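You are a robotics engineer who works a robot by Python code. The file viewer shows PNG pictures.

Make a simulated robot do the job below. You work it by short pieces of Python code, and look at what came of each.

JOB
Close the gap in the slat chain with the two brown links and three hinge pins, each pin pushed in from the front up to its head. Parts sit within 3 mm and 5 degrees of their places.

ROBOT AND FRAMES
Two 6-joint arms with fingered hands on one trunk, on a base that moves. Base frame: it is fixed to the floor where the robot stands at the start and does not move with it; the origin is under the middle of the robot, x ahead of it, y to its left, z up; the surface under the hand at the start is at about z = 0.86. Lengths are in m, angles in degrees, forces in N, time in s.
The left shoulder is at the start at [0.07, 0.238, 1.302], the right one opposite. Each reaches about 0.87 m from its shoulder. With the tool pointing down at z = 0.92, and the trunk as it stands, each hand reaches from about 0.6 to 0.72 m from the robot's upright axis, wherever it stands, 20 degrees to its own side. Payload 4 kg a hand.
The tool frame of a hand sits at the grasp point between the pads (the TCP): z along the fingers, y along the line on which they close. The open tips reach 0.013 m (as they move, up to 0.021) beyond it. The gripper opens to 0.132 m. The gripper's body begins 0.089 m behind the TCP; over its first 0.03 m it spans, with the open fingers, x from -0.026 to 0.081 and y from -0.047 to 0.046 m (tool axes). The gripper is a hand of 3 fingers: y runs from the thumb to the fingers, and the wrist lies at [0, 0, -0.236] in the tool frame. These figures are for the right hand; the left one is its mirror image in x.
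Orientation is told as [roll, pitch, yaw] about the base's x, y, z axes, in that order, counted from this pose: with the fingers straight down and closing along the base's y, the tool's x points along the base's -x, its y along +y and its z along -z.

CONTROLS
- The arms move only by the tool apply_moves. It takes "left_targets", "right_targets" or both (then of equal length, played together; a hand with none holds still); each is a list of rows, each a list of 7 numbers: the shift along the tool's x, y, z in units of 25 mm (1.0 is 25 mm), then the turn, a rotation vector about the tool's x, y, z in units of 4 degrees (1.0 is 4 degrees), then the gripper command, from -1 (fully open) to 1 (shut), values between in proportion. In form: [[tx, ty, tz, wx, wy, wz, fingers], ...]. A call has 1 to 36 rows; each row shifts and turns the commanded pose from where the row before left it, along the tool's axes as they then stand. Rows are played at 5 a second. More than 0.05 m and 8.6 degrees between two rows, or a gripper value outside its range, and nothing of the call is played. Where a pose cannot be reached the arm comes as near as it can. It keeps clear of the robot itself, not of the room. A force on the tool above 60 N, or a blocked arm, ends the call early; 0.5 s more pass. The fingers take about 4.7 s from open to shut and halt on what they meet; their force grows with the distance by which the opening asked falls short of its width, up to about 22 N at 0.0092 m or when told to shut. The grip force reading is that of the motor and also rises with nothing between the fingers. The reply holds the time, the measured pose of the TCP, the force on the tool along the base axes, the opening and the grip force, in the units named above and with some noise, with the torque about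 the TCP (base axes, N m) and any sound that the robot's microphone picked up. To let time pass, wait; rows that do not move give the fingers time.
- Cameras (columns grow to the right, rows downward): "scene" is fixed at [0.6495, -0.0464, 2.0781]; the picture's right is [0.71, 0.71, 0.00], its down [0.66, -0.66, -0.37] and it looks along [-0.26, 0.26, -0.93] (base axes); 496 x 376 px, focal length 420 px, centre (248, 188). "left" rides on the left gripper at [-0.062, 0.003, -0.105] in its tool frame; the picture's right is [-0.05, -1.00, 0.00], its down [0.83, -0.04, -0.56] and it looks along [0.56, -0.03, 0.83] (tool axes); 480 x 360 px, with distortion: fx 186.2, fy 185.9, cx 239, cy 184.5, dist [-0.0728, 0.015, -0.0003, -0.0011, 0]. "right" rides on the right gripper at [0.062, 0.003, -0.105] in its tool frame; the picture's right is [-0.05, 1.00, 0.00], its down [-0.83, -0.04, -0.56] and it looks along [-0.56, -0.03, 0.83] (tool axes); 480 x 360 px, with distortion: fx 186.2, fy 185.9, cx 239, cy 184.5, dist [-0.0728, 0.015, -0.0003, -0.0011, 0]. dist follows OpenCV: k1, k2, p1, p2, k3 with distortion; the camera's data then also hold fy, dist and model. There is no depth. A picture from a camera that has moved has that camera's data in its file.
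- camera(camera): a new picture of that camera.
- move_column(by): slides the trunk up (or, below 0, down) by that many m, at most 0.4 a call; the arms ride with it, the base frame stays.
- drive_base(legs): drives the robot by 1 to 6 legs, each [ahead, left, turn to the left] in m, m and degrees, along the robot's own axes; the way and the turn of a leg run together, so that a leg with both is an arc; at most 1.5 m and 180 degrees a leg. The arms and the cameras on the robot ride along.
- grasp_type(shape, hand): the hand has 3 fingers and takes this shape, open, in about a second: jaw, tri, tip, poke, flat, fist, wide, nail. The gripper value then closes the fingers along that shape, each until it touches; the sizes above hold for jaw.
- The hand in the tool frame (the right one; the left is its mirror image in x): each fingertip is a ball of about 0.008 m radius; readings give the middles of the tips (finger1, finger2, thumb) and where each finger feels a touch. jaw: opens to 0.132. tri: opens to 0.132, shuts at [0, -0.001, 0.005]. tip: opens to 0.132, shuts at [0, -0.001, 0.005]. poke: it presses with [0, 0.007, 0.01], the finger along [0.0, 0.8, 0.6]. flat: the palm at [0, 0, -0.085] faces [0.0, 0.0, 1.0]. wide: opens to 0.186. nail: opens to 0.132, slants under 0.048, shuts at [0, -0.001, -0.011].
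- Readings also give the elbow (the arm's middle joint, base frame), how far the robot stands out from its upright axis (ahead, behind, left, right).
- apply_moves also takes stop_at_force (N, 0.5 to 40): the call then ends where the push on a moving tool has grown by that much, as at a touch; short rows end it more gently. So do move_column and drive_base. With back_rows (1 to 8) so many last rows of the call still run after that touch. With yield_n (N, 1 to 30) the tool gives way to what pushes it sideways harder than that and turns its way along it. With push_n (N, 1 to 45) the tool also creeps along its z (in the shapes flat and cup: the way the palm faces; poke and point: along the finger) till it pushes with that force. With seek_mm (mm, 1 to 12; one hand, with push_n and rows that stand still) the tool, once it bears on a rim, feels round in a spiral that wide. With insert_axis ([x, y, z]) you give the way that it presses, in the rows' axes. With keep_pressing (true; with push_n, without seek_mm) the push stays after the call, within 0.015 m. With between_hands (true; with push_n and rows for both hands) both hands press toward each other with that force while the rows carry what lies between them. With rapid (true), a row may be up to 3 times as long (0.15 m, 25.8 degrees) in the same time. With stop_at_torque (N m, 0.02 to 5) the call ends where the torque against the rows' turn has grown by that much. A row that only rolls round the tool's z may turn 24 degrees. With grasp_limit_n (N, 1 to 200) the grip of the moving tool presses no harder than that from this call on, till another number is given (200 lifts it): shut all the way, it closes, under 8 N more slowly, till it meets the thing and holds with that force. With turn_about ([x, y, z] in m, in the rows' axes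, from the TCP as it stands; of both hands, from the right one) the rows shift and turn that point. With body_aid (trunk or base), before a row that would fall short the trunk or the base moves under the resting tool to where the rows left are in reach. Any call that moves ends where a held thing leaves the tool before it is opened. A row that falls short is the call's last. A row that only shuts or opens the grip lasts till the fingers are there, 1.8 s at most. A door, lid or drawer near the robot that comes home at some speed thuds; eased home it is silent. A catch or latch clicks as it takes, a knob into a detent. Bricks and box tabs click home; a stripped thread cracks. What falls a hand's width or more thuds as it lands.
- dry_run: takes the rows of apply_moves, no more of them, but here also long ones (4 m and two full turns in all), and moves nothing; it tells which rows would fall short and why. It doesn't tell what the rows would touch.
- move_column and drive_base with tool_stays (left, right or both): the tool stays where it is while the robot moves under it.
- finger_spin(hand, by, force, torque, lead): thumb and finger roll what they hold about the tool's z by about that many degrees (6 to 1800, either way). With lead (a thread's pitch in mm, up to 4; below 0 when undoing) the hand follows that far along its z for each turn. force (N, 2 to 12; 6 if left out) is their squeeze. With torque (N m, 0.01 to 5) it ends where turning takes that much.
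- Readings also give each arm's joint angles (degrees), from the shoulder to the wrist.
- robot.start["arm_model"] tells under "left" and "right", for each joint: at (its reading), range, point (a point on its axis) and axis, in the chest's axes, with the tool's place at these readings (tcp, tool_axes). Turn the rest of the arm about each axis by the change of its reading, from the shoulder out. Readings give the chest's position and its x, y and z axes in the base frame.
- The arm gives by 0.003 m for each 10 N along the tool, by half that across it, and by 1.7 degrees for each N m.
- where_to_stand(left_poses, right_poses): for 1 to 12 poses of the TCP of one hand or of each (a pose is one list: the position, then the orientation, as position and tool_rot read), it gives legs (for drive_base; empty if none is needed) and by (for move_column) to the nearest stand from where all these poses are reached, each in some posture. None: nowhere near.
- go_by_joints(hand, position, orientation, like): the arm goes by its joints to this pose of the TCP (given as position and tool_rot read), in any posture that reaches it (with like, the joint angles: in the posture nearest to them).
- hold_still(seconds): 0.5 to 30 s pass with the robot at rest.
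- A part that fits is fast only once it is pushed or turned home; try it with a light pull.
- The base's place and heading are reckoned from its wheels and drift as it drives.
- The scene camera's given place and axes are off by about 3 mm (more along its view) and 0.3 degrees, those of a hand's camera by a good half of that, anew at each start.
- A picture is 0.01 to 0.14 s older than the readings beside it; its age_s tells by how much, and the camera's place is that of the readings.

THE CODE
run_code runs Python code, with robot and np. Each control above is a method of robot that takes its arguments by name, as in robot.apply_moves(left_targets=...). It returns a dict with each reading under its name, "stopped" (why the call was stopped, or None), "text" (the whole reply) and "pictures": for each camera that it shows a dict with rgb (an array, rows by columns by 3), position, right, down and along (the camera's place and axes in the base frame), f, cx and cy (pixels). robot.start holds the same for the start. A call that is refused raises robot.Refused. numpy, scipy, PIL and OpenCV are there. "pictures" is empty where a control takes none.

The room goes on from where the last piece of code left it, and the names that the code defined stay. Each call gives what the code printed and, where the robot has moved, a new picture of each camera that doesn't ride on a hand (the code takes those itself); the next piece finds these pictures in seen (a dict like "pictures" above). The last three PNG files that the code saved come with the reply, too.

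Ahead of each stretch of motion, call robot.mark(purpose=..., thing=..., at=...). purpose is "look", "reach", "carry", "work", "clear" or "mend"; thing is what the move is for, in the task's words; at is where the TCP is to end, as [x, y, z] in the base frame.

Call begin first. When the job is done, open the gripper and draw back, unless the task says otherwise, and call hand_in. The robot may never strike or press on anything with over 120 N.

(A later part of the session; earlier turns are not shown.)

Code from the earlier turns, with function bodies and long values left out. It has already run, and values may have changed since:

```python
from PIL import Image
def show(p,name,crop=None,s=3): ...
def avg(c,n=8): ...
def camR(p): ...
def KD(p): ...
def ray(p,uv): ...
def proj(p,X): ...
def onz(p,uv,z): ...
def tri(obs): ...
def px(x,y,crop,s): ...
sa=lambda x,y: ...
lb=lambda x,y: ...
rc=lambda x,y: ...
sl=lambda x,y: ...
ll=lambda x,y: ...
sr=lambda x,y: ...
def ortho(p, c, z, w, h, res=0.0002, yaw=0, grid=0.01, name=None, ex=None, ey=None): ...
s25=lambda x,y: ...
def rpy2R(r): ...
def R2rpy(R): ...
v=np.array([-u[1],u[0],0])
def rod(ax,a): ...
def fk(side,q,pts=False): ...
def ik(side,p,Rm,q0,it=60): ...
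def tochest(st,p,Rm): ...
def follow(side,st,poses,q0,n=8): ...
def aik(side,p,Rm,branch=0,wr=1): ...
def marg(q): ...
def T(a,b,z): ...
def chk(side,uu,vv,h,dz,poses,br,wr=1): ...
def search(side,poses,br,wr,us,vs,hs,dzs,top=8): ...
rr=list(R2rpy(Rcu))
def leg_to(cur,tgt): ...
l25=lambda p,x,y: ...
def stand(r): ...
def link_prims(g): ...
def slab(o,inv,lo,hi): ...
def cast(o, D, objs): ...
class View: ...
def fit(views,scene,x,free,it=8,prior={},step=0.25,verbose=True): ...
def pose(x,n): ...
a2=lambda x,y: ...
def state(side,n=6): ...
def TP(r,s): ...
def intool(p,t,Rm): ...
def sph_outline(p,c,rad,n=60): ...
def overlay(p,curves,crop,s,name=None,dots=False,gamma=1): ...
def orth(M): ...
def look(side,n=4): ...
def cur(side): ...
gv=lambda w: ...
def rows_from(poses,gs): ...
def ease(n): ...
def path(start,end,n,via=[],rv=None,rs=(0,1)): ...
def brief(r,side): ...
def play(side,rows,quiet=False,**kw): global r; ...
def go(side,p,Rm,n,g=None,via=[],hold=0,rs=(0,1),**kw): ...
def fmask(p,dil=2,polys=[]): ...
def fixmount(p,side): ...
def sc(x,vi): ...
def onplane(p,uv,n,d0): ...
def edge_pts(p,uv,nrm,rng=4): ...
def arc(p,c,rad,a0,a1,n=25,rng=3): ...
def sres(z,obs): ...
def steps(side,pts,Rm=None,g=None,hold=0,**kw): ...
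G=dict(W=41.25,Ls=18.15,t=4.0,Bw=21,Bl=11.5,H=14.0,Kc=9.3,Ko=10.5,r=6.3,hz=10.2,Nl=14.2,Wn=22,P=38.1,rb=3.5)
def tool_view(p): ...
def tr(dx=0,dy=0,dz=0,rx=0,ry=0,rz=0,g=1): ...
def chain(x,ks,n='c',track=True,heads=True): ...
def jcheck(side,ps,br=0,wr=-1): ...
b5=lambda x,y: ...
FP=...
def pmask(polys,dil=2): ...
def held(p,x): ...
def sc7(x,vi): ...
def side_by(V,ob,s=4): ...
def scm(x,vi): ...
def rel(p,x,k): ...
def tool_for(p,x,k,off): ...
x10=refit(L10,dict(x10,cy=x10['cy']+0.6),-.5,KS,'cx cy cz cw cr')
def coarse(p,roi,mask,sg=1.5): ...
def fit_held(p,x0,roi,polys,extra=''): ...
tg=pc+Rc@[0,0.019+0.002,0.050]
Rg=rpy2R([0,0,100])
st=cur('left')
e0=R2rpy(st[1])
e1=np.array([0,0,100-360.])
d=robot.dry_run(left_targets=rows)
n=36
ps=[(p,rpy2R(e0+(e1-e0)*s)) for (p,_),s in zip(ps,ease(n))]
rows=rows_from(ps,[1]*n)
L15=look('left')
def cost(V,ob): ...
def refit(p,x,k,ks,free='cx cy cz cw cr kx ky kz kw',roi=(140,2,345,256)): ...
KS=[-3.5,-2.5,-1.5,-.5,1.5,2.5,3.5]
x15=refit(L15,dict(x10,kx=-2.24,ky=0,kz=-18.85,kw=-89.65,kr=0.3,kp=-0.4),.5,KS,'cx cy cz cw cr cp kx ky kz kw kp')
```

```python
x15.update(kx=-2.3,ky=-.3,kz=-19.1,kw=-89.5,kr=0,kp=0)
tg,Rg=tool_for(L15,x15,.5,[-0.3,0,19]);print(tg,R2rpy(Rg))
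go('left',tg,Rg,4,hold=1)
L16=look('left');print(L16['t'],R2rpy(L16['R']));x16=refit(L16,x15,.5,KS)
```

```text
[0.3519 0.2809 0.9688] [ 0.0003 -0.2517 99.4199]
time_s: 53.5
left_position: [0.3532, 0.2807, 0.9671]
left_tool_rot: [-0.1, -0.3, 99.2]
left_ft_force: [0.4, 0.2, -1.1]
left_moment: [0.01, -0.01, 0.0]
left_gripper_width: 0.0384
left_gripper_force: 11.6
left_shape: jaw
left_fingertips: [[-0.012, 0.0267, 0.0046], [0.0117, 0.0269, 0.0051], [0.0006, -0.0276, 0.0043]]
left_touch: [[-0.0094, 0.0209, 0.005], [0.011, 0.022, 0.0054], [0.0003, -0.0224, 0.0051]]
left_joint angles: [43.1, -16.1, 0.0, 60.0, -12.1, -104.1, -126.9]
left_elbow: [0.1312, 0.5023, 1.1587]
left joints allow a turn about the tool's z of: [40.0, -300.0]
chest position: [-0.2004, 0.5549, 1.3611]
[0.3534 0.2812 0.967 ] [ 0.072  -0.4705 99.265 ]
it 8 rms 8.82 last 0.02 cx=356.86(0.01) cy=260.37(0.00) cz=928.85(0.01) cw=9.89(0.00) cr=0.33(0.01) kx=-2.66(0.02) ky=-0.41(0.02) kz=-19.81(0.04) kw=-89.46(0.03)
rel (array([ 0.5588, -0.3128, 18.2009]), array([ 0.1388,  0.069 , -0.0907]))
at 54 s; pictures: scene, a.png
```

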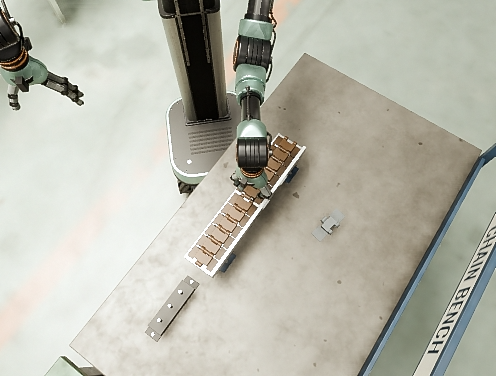

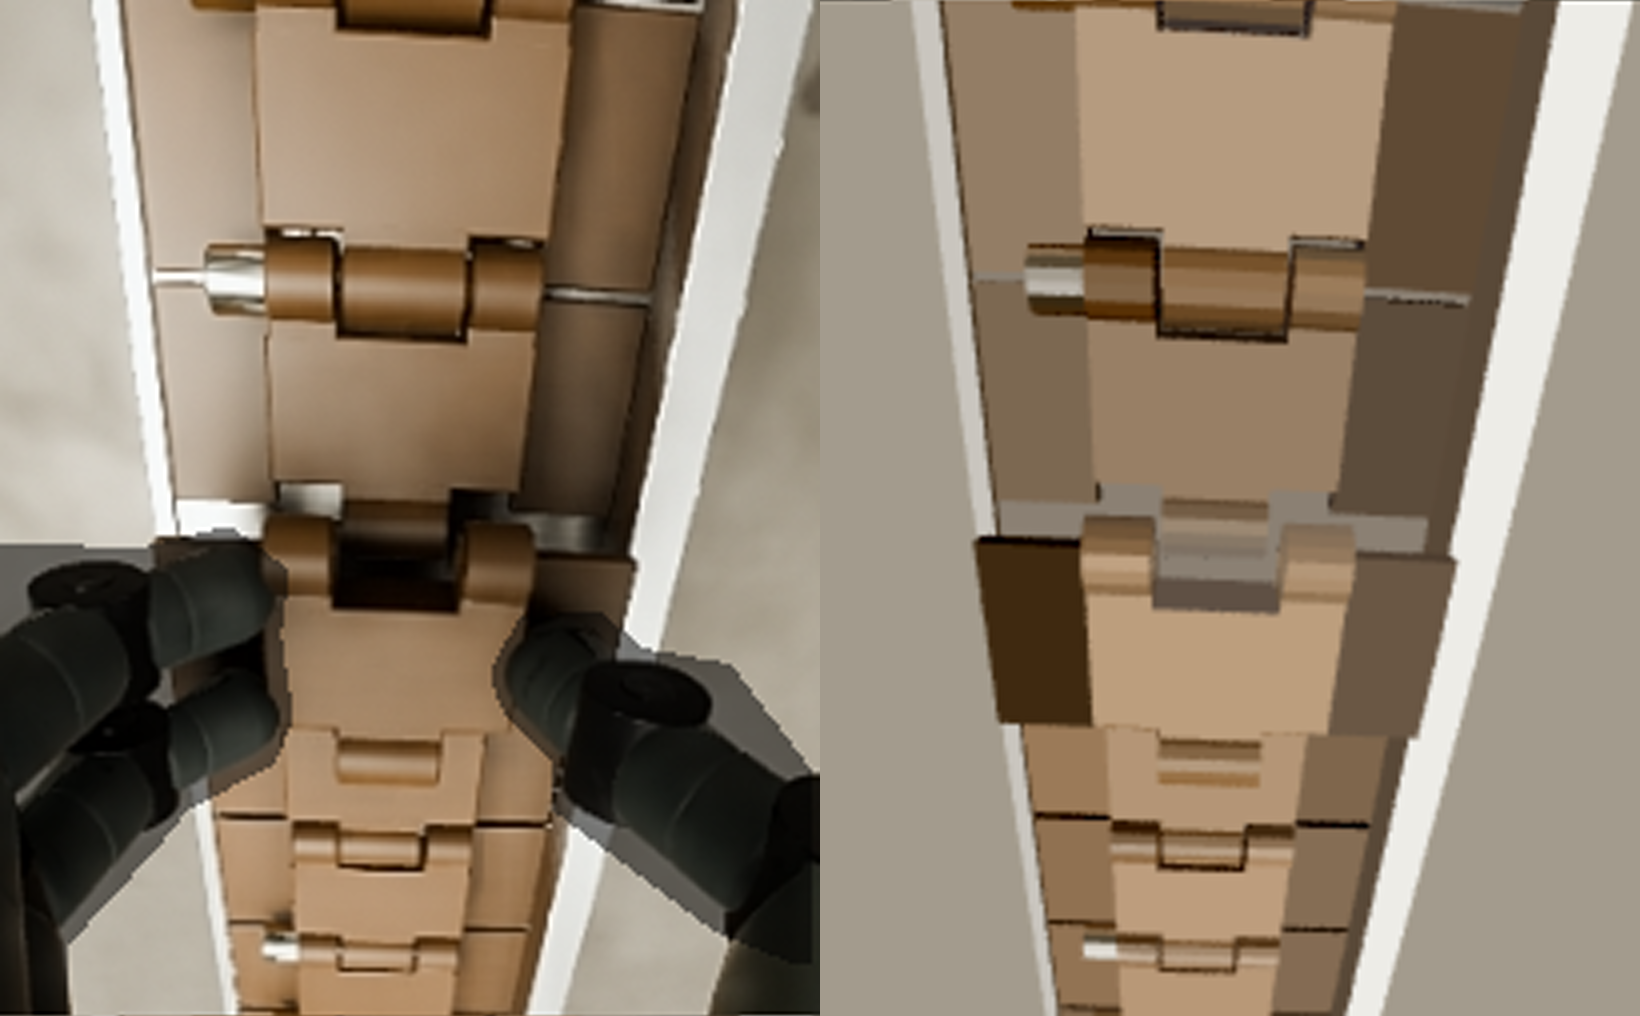

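```python
x16.update(kx=-2.4,ky=-.35,kz=-19.3,kw=-89.45)
pts=[tool_for(L16,x16,.5,[a,0.0,z])[0] for a,z in [(-.1,18),(-.3,16.5),(-.3,15),(-.3,13),(-.3,11),(-.3,9),(-.3,7),(-.3,5.5)]]
steps('left',pts,stop_at_force=2)
L17=look('left');print(pts[-1],L17['t'],R2rpy(L17['R']));x17=refit(L17,x16,.5,KS,'cx cy cz cw cr');show(L17,'b.png',(150,90,325,230),7)
```

```text
time_s: 55.6
left_position: [0.3525, 0.2798, 0.9542]
left_tool_rot: [-0.1, -0.3, 99.2]
left_ft_force: [0.0, 1.0, 0.2]
left_moment: [-0.06, 0.02, 0.01]
left_gripper_width: 0.0384
left_gripper_force: 11.6
left_shape: jaw
left_fingertips: [[-0.012, 0.0267, 0.0046], [0.0117, 0.0269, 0.0051], [0.0006, -0.0276, 0.0043]]
left_touch: [[-0.01, 0.0208, 0.0053], [0.0106, 0.0216, 0.0059], [-0.0006, -0.0217, 0.0049]]
left_joint angles: [42.7, -15.9, 0.0, 58.3, -12.0, -101.9, -126.6]
left_elbow: [0.131, 0.5053, 1.1561]
left joints allow a turn about the tool's z of: [40.0, -290.0]
chest position: [-0.2004, 0.5548, 1.3611]
[0.3526 0.2813 0.9538] [0.3516 0.2793 0.9538] [ 0.1468 -0.2988 99.2242]
it 3 rms 8.79 last 0.02 cx=355.81(0.01) cy=259.46(0.01) cz=929.46(0.01) cw=9.87(0.00) cr=0.20(0.01)
rel (array([-0.4786, -1.0942,  4.939 ]), array([ 0.1014,  0.1456, -0.0921]))
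at 56 s; pictures: scene, a.png, b.png
```

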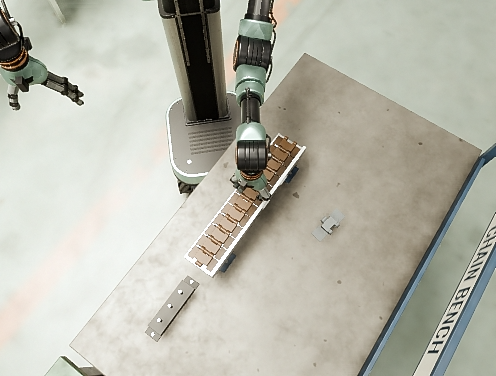

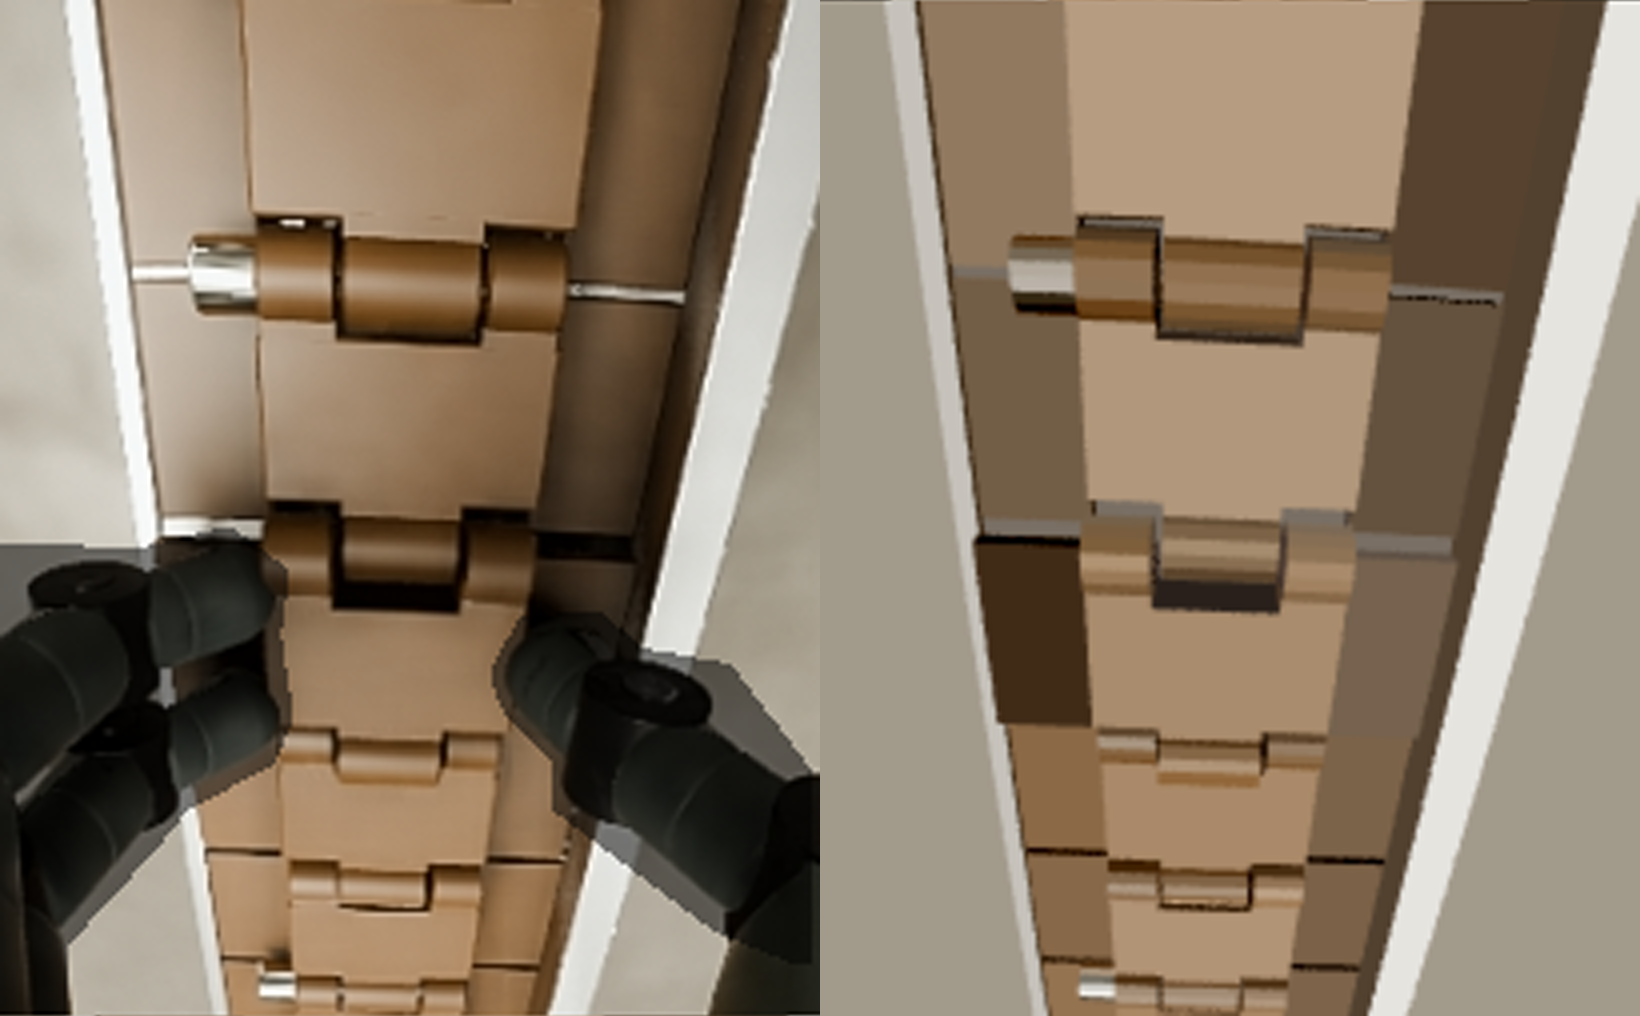

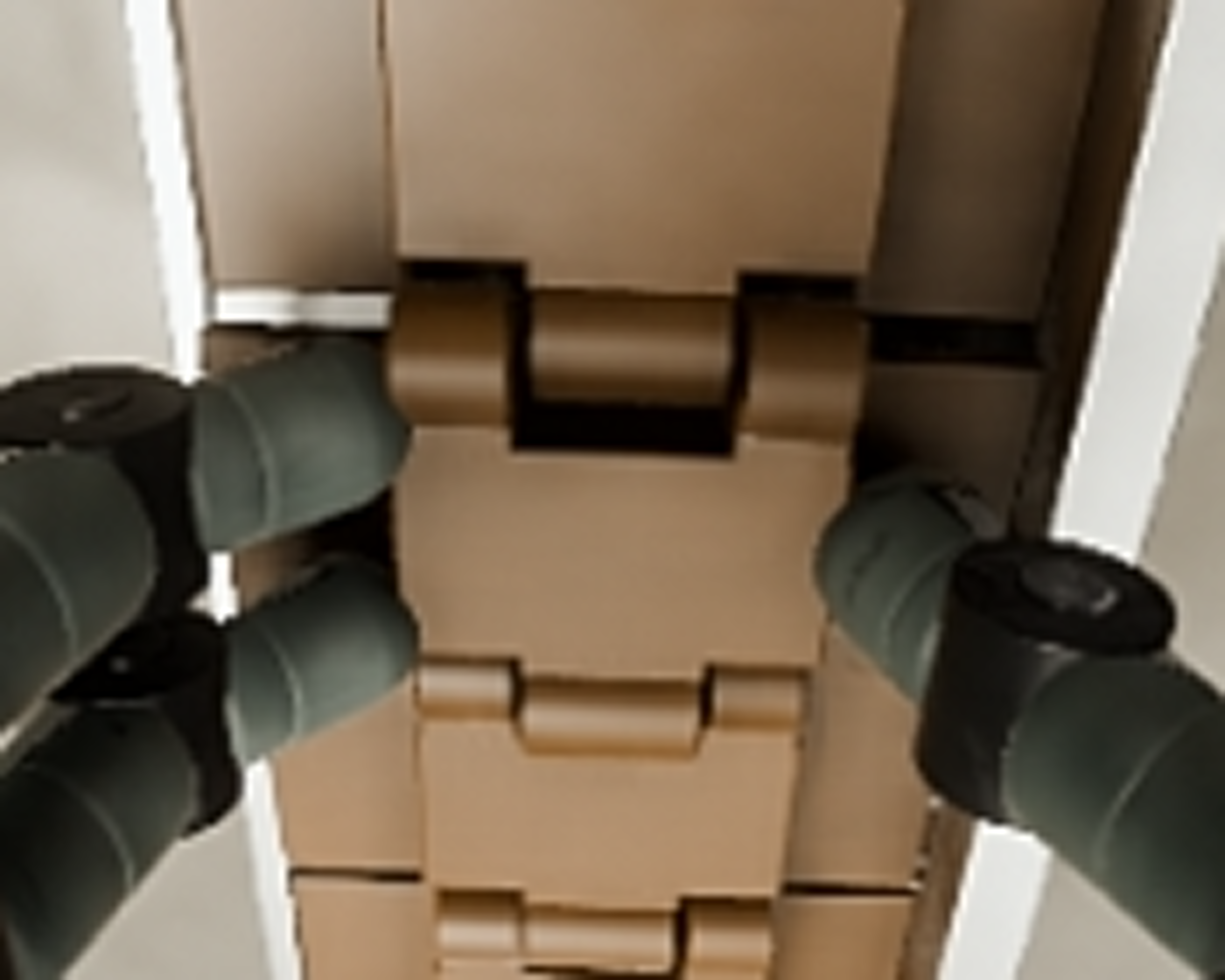

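```python
pts=[tool_for(L17,x17,.5,[a,b,z])[0] for a,b,z in [(-.1,-.2,4.2),(0,0,3),(0,0,2),(0,0,1),(0,0,0.2),(0,0,-.3)]]
steps('left',pts,hold=2,stop_at_force=3)
L18=look('left');print(pts[-1],L18['t'],R2rpy(L18['R']));x18=refit(L18,x17,.5,KS,'cx cy cz cw cr')
pc,Rc=pose(x18,'c')
ortho(L18,pc+0.02*v,x18['cz']/1000+0.014,0.15,0.075,res=0.0001,yaw=x18['cw'],grid=0.005,name='b.png');
```

```text
time_s: 57.4
left_position: [0.3519, 0.2798, 0.9488]
left_tool_rot: [-0.1, -0.3, 99.2]
left_ft_force: [0.6, -1.7, 0.0]
left_mean force: [0.44, -0.91, 0.06]
left_moment: [-0.05, -0.01, 0.04]
left_gripper_width: 0.0384
left_gripper_force: 12.0
left_shape: jaw
left_fingertips: [[-0.012, 0.0267, 0.0046], [0.0117, 0.0269, 0.0051], [0.0006, -0.0276, 0.0043]]
left_touch: [[-0.0095, 0.0216, 0.0054], [0.0109, 0.0219, 0.0064], [0.0002, -0.0232, 0.0054]]
left_joint angles: [42.2, -15.8, 0.0, 58.3, -11.9, -101.4, -126.7]
left_elbow: [0.128, 0.5057, 1.1547]
left joints allow a turn about the tool's z of: [40.0, -290.0]
chest position: [-0.2003, 0.5546, 1.3611]
[0.3518 0.2805 0.9485] [0.3522 0.2812 0.95  ] [ 0.0314 -0.2853 99.1867]
it 3 rms 8.42 last 0.01 cx=356.37(0.01) cy=259.56(0.00) cz=930.33(0.01) cw=9.83(0.00) cr=0.12(0.01)
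rel (array([-0.1295,  0.6608,  0.3126]), array([ 0.1661,  0.0304, -0.0966]))
at 57 s; pictures: scene, a.png, b.png
```

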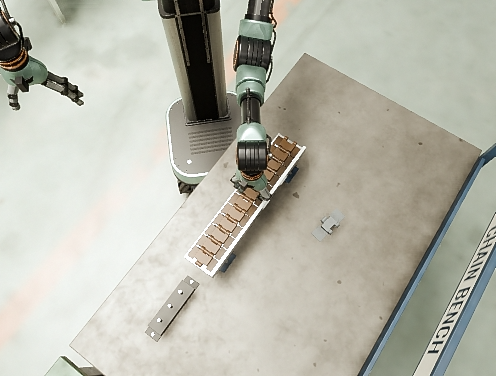

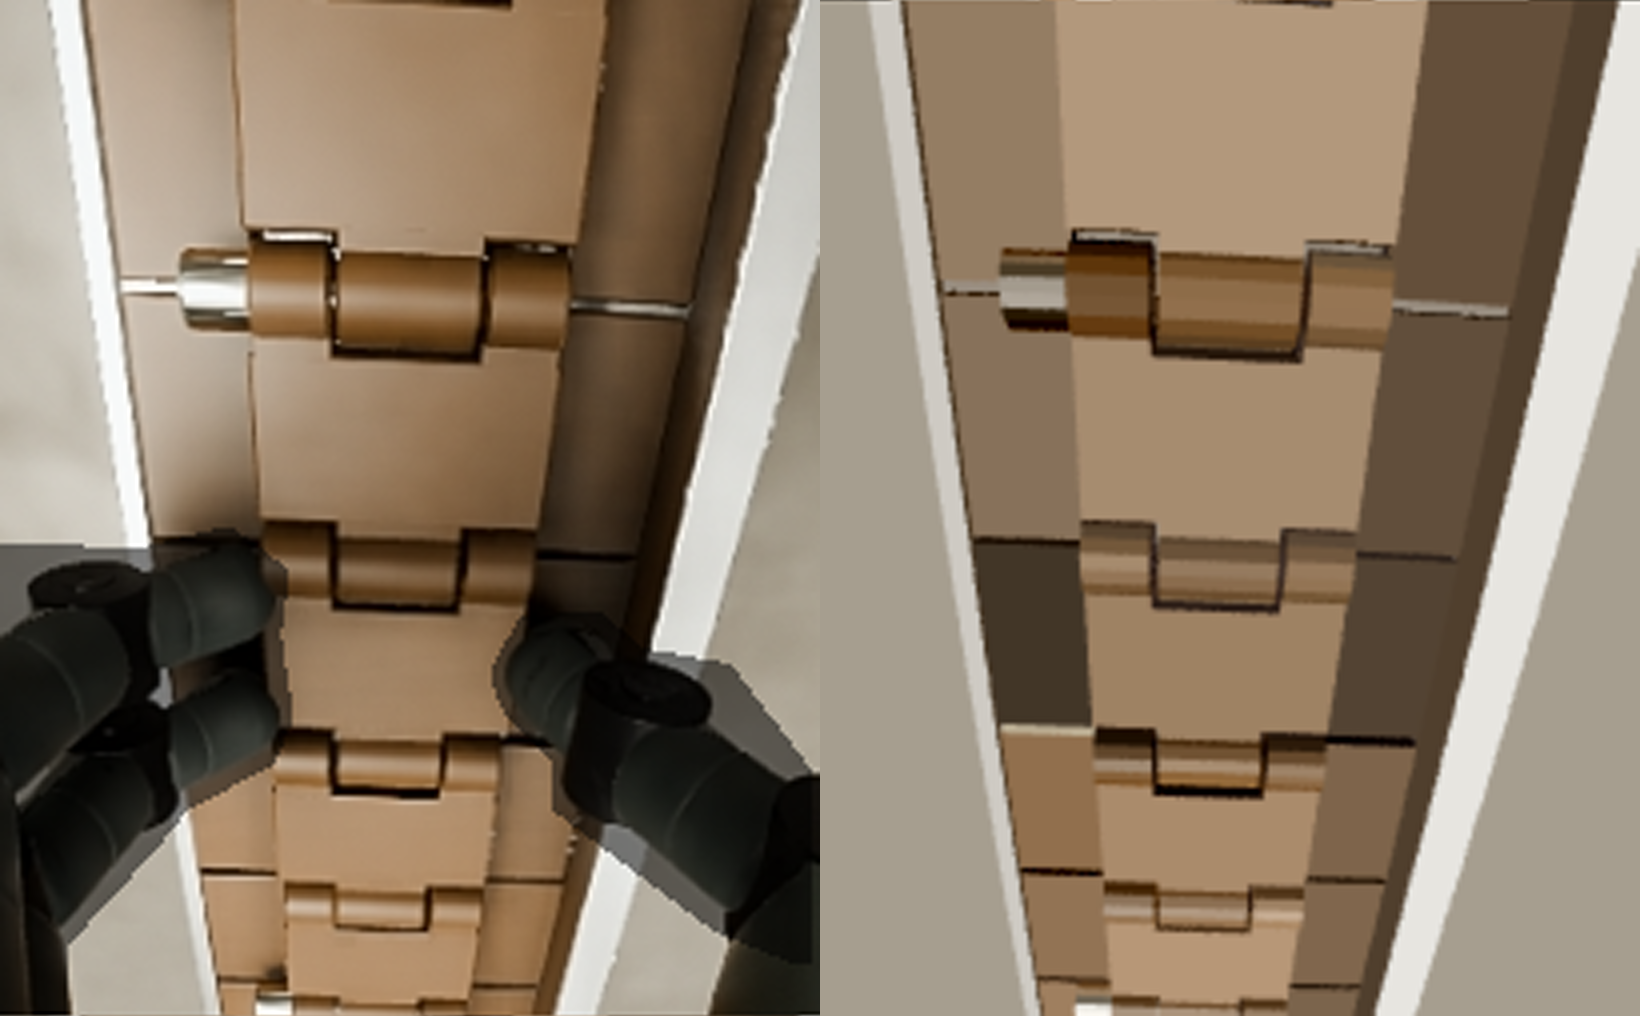

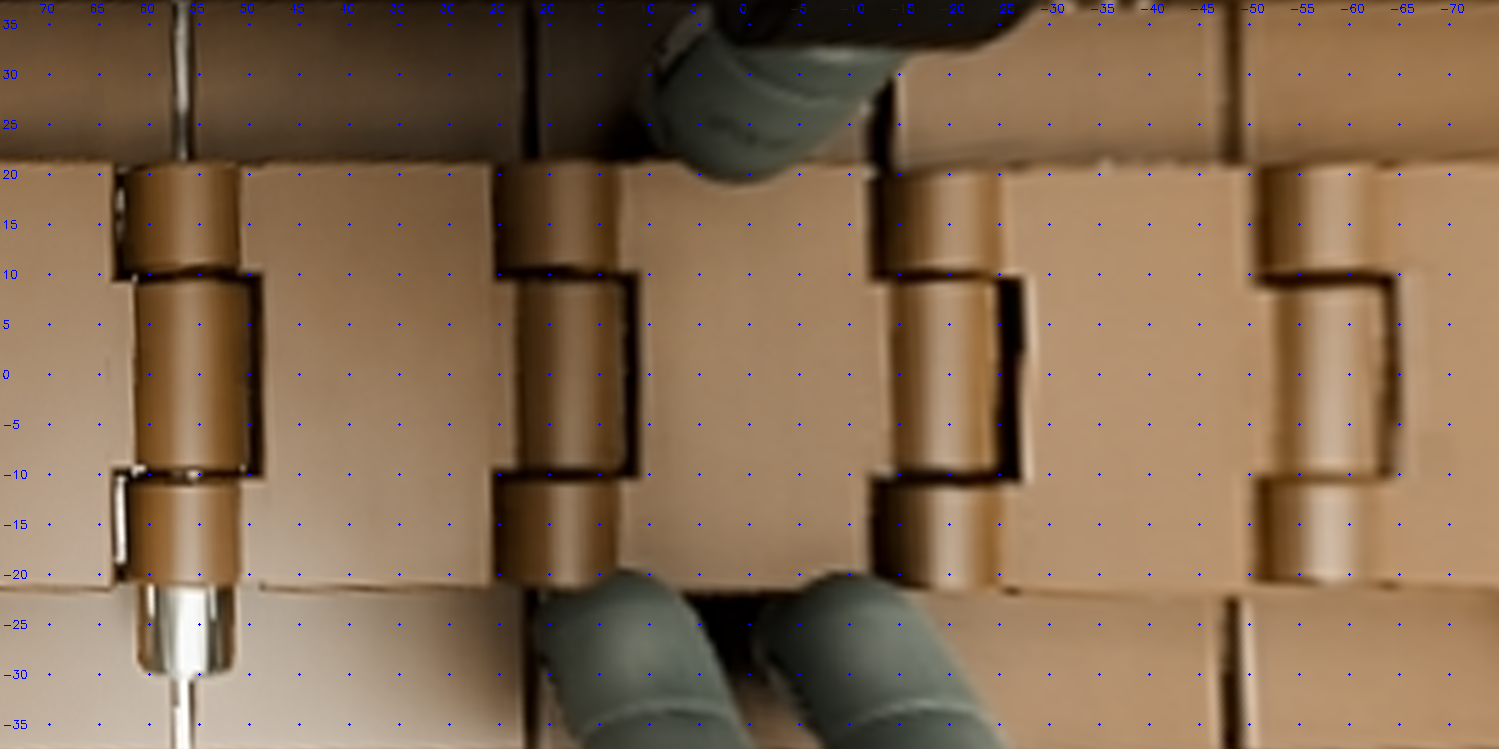

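```python
play('left',[tr(0.45,0,0.45),tr()])
L19=look('left');x19=refit(L19,x18,.5,KS,'cx cy cz cw cr')
pc,Rc=pose(x19,'c')
ortho(L19,pc+0.02*v,x19['cz']/1000+0.014,0.15,0.075,res=0.0001,yaw=x19['cw'],grid=0.005,name='a.png');
```

```text
time_s: 57.9
left_position: [0.3518, 0.2798, 0.9488]
left_tool_rot: [-0.1, -0.3, 99.2]
left_ft_force: [0.0, -1.6, -1.1]
left_moment: [-0.02, -0.01, 0.0]
left_gripper_width: 0.0384
left_gripper_force: 12.7
left_shape: jaw
left_fingertips: [[-0.012, 0.0267, 0.0046], [0.0117, 0.0269, 0.0051], [0.0006, -0.0276, 0.0043]]
left_touch: [[-0.0101, 0.0209, 0.0045], [0.0113, 0.0214, 0.0058], [-0.0001, -0.0219, 0.0047]]
left_joint angles: [42.2, -15.8, 0.0, 58.3, -11.9, -101.5, -126.7]
left_elbow: [0.128, 0.5057, 1.1547]
left joints allow a turn about the tool's z of: [40.0, -290.0]
chest position: [-0.2003, 0.5545, 1.3611]
it 2 rms 8.58 last 0.02 cx=356.34(0.01) cy=259.48(0.00) cz=930.31(0.01) cw=9.83(0.00) cr=0.11(0.01)
rel (array([-0.2291,  0.6664,  0.2216]), array([ 0.1779,  0.0438, -0.0911]))
at 58 s; pictures: scene, a.png
```

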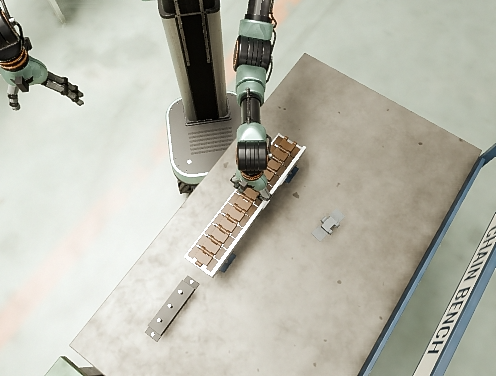

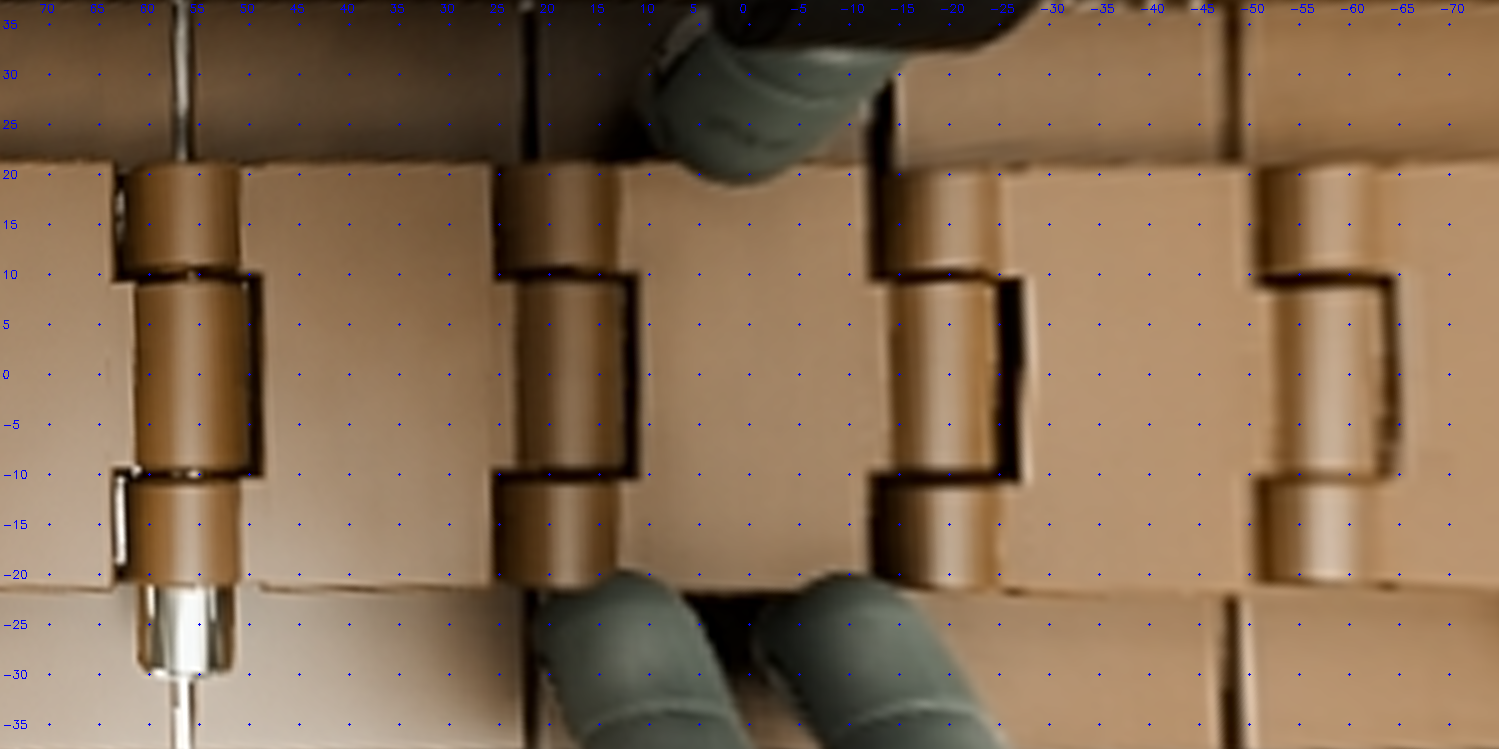

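```python
play('left',[tr(0.45,0,0.1),tr(),tr()])
L19=look('left');x19=refit(L19,x18,.5,KS,'cx cy cz cw cr')
pc,Rc=pose(x19,'c')
ortho(L19,pc+0.02*v,x19['cz']/1000+0.014,0.15,0.075,res=0.0001,yaw=x19['cw'],grid=0.005,name='a.png');
```

```text
time_s: 58.6
left_position: [0.3524, 0.2806, 0.9483]
left_tool_rot: [0.0, -0.3, 99.2]
left_ft_force: [0.5, 0.8, 0.1]
left_mean force: [-0.26, -0.06, 1.1]
left_moment: [-0.02, -0.01, -0.02]
left_gripper_width: 0.0383
left_gripper_force: 11.7
left_shape: jaw
left_fingertips: [[-0.012, 0.0267, 0.0046], [0.0117, 0.0269, 0.0051], [0.0006, -0.0276, 0.0043]]
left_touch: [[-0.0098, 0.0207, 0.0051], [0.0111, 0.0216, 0.0061], [-0.0009, -0.0218, 0.0043]]
left_joint angles: [42.4, -15.7, 0.0, 57.8, -11.8, -101.3, -126.6]
left_elbow: [0.1326, 0.5073, 1.1554]
left joints allow a turn about the tool's z of: [40.0, -290.0]
chest position: [-0.2006, 0.555, 1.3611]
it 2 rms 8.54 last 0.01 cx=356.40(0.01) cy=259.89(0.00) cz=929.44(0.01) cw=9.89(0.00) cr=0.12(0.01)
rel (array([-0.0572,  0.4705, -0.2891]), array([ 0.1519,  0.098 , -0.0974]))
at 59 s; pictures: scene, a.png
```

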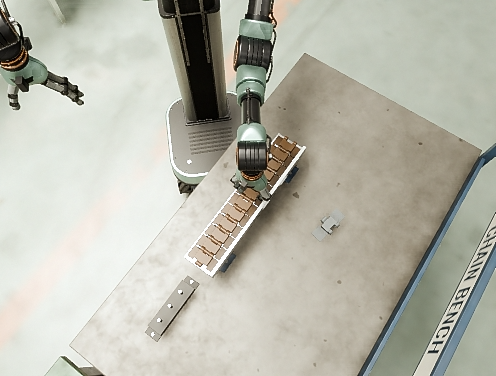

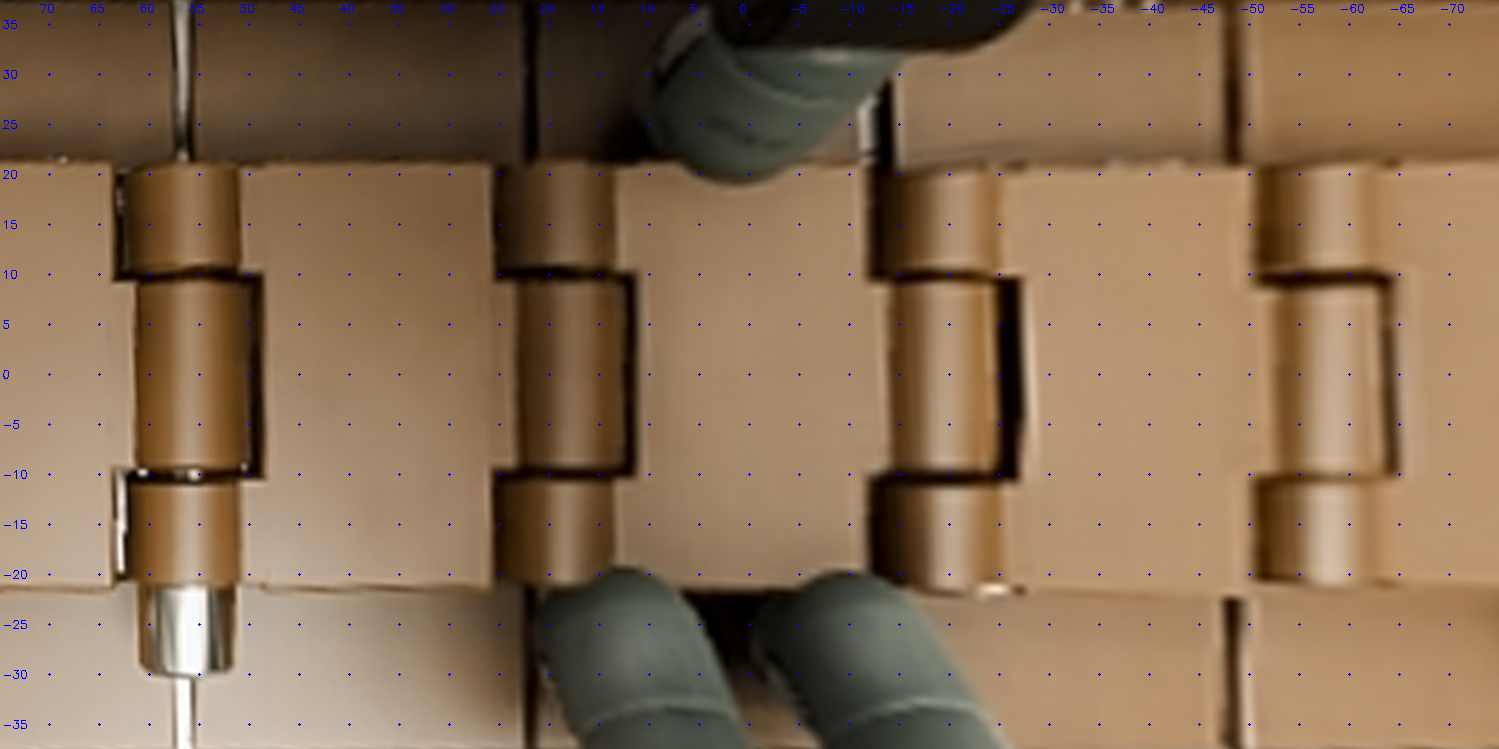

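```python
play('left',[tr(0.6,0,0),tr(),tr()])
L19=look('left');x19=refit(L19,x19,.5,KS,'cx cy cz cw cr')
pc,Rc=pose(x19,'c')
ortho(L19,pc+0.02*v,x19['cz']/1000+0.014,0.15,0.075,res=0.0001,yaw=x19['cw'],grid=0.005,name='a.png');
```

```text
time_s: 59.7
left_position: [0.3533, 0.279, 0.9477]
left_tool_rot: [-0.1, -0.3, 99.2]
left_ft_force: [0.1, -0.8, -0.2]
left_mean force: [-0.19, -0.04, 0.54]
left_moment: [-0.02, 0.01, 0.0]
left_gripper_width: 0.0384
left_gripper_force: 11.6
left_shape: jaw
left_fingertips: [[-0.012, 0.0267, 0.0046], [0.0117, 0.0269, 0.0051], [0.0006, -0.0276, 0.0043]]
left_touch: [[-0.0097, 0.0216, 0.0049], [0.0123, 0.0215, 0.0047], [-0.0011, -0.0218, 0.0057]]
left_joint angles: [42.5, -15.8, 0.0, 57.6, -11.9, -101.1, -126.6]
left_elbow: [0.1326, 0.5049, 1.1563]
left joints allow a turn about the tool's z of: [40.0, -290.0]
chest position: [-0.2005, 0.555, 1.3611]
it 3 rms 8.43 last 0.02 cx=356.54(0.01) cy=259.77(0.01) cz=930.06(0.01) cw=9.98(0.00) cr=0.15(0.01)
rel (array([-0.1091, -0.1958, -0.2881]), array([ 0.1941,  0.0027, -0.1026]))
at 60 s; pictures: scene, a.png
```

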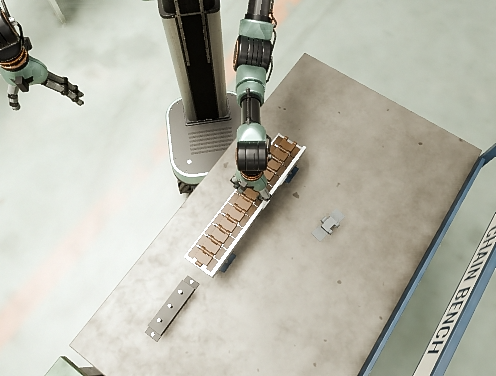

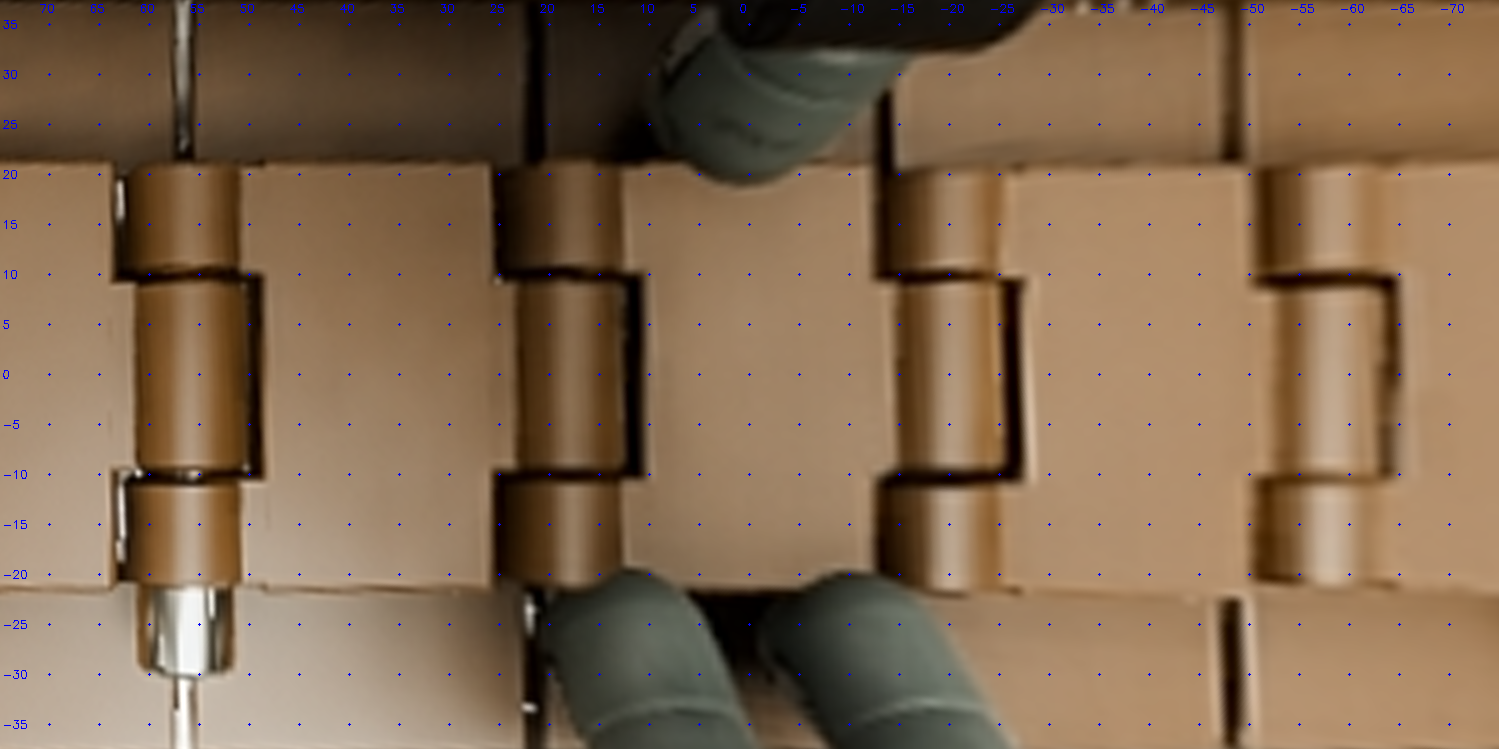

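```python
t_,R_=cur('left')
robot.mark(purpose='clear',thing='second brown link',at=[float(t_[0]),float(t_[1]),1.0])
g=gv(.045)
play('left',[tr(g=g),tr(g=g),tr(dz=-3,g=g),tr(dz=-6,g=g),tr(dz=-11,g=g),tr(dz=-15,g=g),tr(dz=-13,g=g),tr(dz=-7,g=g)])
L20=look('left');S2=avg('scene',6)
V=View(L20,(150,2,335,256),pmask(FP,5),ss=5,hp=3);KA=[-3.5,-2.5,-1.5,-.5,.5,1.5,2.5,3.5]
x20=fit([coarse(L20,V.roi,pmask(FP,5))],lambda x,vi:chain(x,KA),x19,'cx cy cz cw'.split(),it=10,step=.7,verbose=False)
x20=fit([V],lambda x,vi:chain(x,KA),x20,'cx cy cz cw cr'.split(),it=10)
pc,Rc=pose(x20,'c')
ortho(L20,pc+0.02*v,x20['cz']/1000+0.014,0.15,0.09,res=0.0001,yaw=x20['cw'],grid=0.005,name='a.png');
RP=[list(T(0.29,0.147,0.938))+rr,list(T(0.36,0.147,0.938))+rr,list(T(0.29,0.223,0.938))+rr,list(T(0.36,0.223,0.938))+rr,[0.42,-0.153,0.915,0,0,-170],[0.42,-0.153,0.96,0,0,-170],[0.405,-0.064,0.96,0,0,-170]]
marg0=marg
def marg(q):
    if q is None: return -99
    q=q.copy();q[6]=0;return min(marg0(q),abs(q[5])-8)
res=search('left',RP,0,-1,[0,-0.05,-0.1,-0.15,-0.2,-0.25],np.arange(-0.25,0.15,0.025),range(-50,11,10),[0.0,0.06,0.12],8)
chk('left',*res[0][1:],RP,0,-1)
```

```text
time_s: 62.2
left_position: [0.3544, 0.2788, 1.0027]
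left_tool_rot: [-0.1, -0.3, 99.2]
left_ft_force: [-0.3, -0.4, -0.2]
left_moment: [-0.01, -0.03, -0.01]
left_gripper_width: 0.0446
left_gripper_force: 0.0
left_shape: jaw
left_fingertips: [[-0.0129, 0.0308, 0.0056], [0.0124, 0.0314, 0.0052], [-0.0001, -0.0305, 0.0035]]
left_joint angles: [44.8, -16.7, 0.0, 63.6, -12.6, -109.3, -127.3]
left_elbow: [0.1307, 0.4954, 1.1685]
left joints allow a turn about the tool's z of: [40.0, -300.0]
chest position: [-0.2004, 0.5548, 1.3611]
it 9 rms 10.46 last 0.05 cx=357.09(0.01) cy=258.68(0.01) cz=928.89(0.01) cw=9.86(0.00) cr=-0.03(0.01)
15.8 -0.25 0.1 -50 0.12
15.7 -0.25 0.075 -50 0.12
15.1 -0.25 -0.175 -10 0.12
14.4 -0.25 -0.25 -30 0.12
14.3 -0.25 0.05 -40 0.12
14.3 -0.25 -0.2 -10 0.12
13.7 -0.25 -0.025 -40 0.12
13.7 -0.25 -0.225 -10 0.12
stand [ -0.264   0.055 -50.      0.12 ] (-0.25, np.float64(0.1))
    [  0.26    0.195   0.938 170.     90.      0.   ] [ -40.    8.    0.   91. -102.  -67.   43.] 26
    [  0.329   0.207   0.938 170.     90.      0.   ] [-35.  17.   0.  87. -92. -66.  43.] 31
    [  0.247   0.27    0.938 170.     90.      0.   ] [-48.  14.   0.  90. -99. -71.  52.] 18
    [  0.316   0.282   0.938 170.     90.      0.   ] [-43.  23.   0.  86. -90. -69.  52.] 23
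    [   0.42    -0.153    0.915    0.       0.    -170.   ] [ 41.  15.   0.  42.  11. -85. -41.] 17
    [   0.42    -0.153    0.96     0.       0.    -170.   ] [ 40.  17.   0.  52.  13. -94. -40.] 21
    [   0.405   -0.064    0.96     0.       0.    -170.   ] [ 24.  27.   0.  74.  25. -99. -37.] 16
at 62 s; pictures: scene, a.png
```

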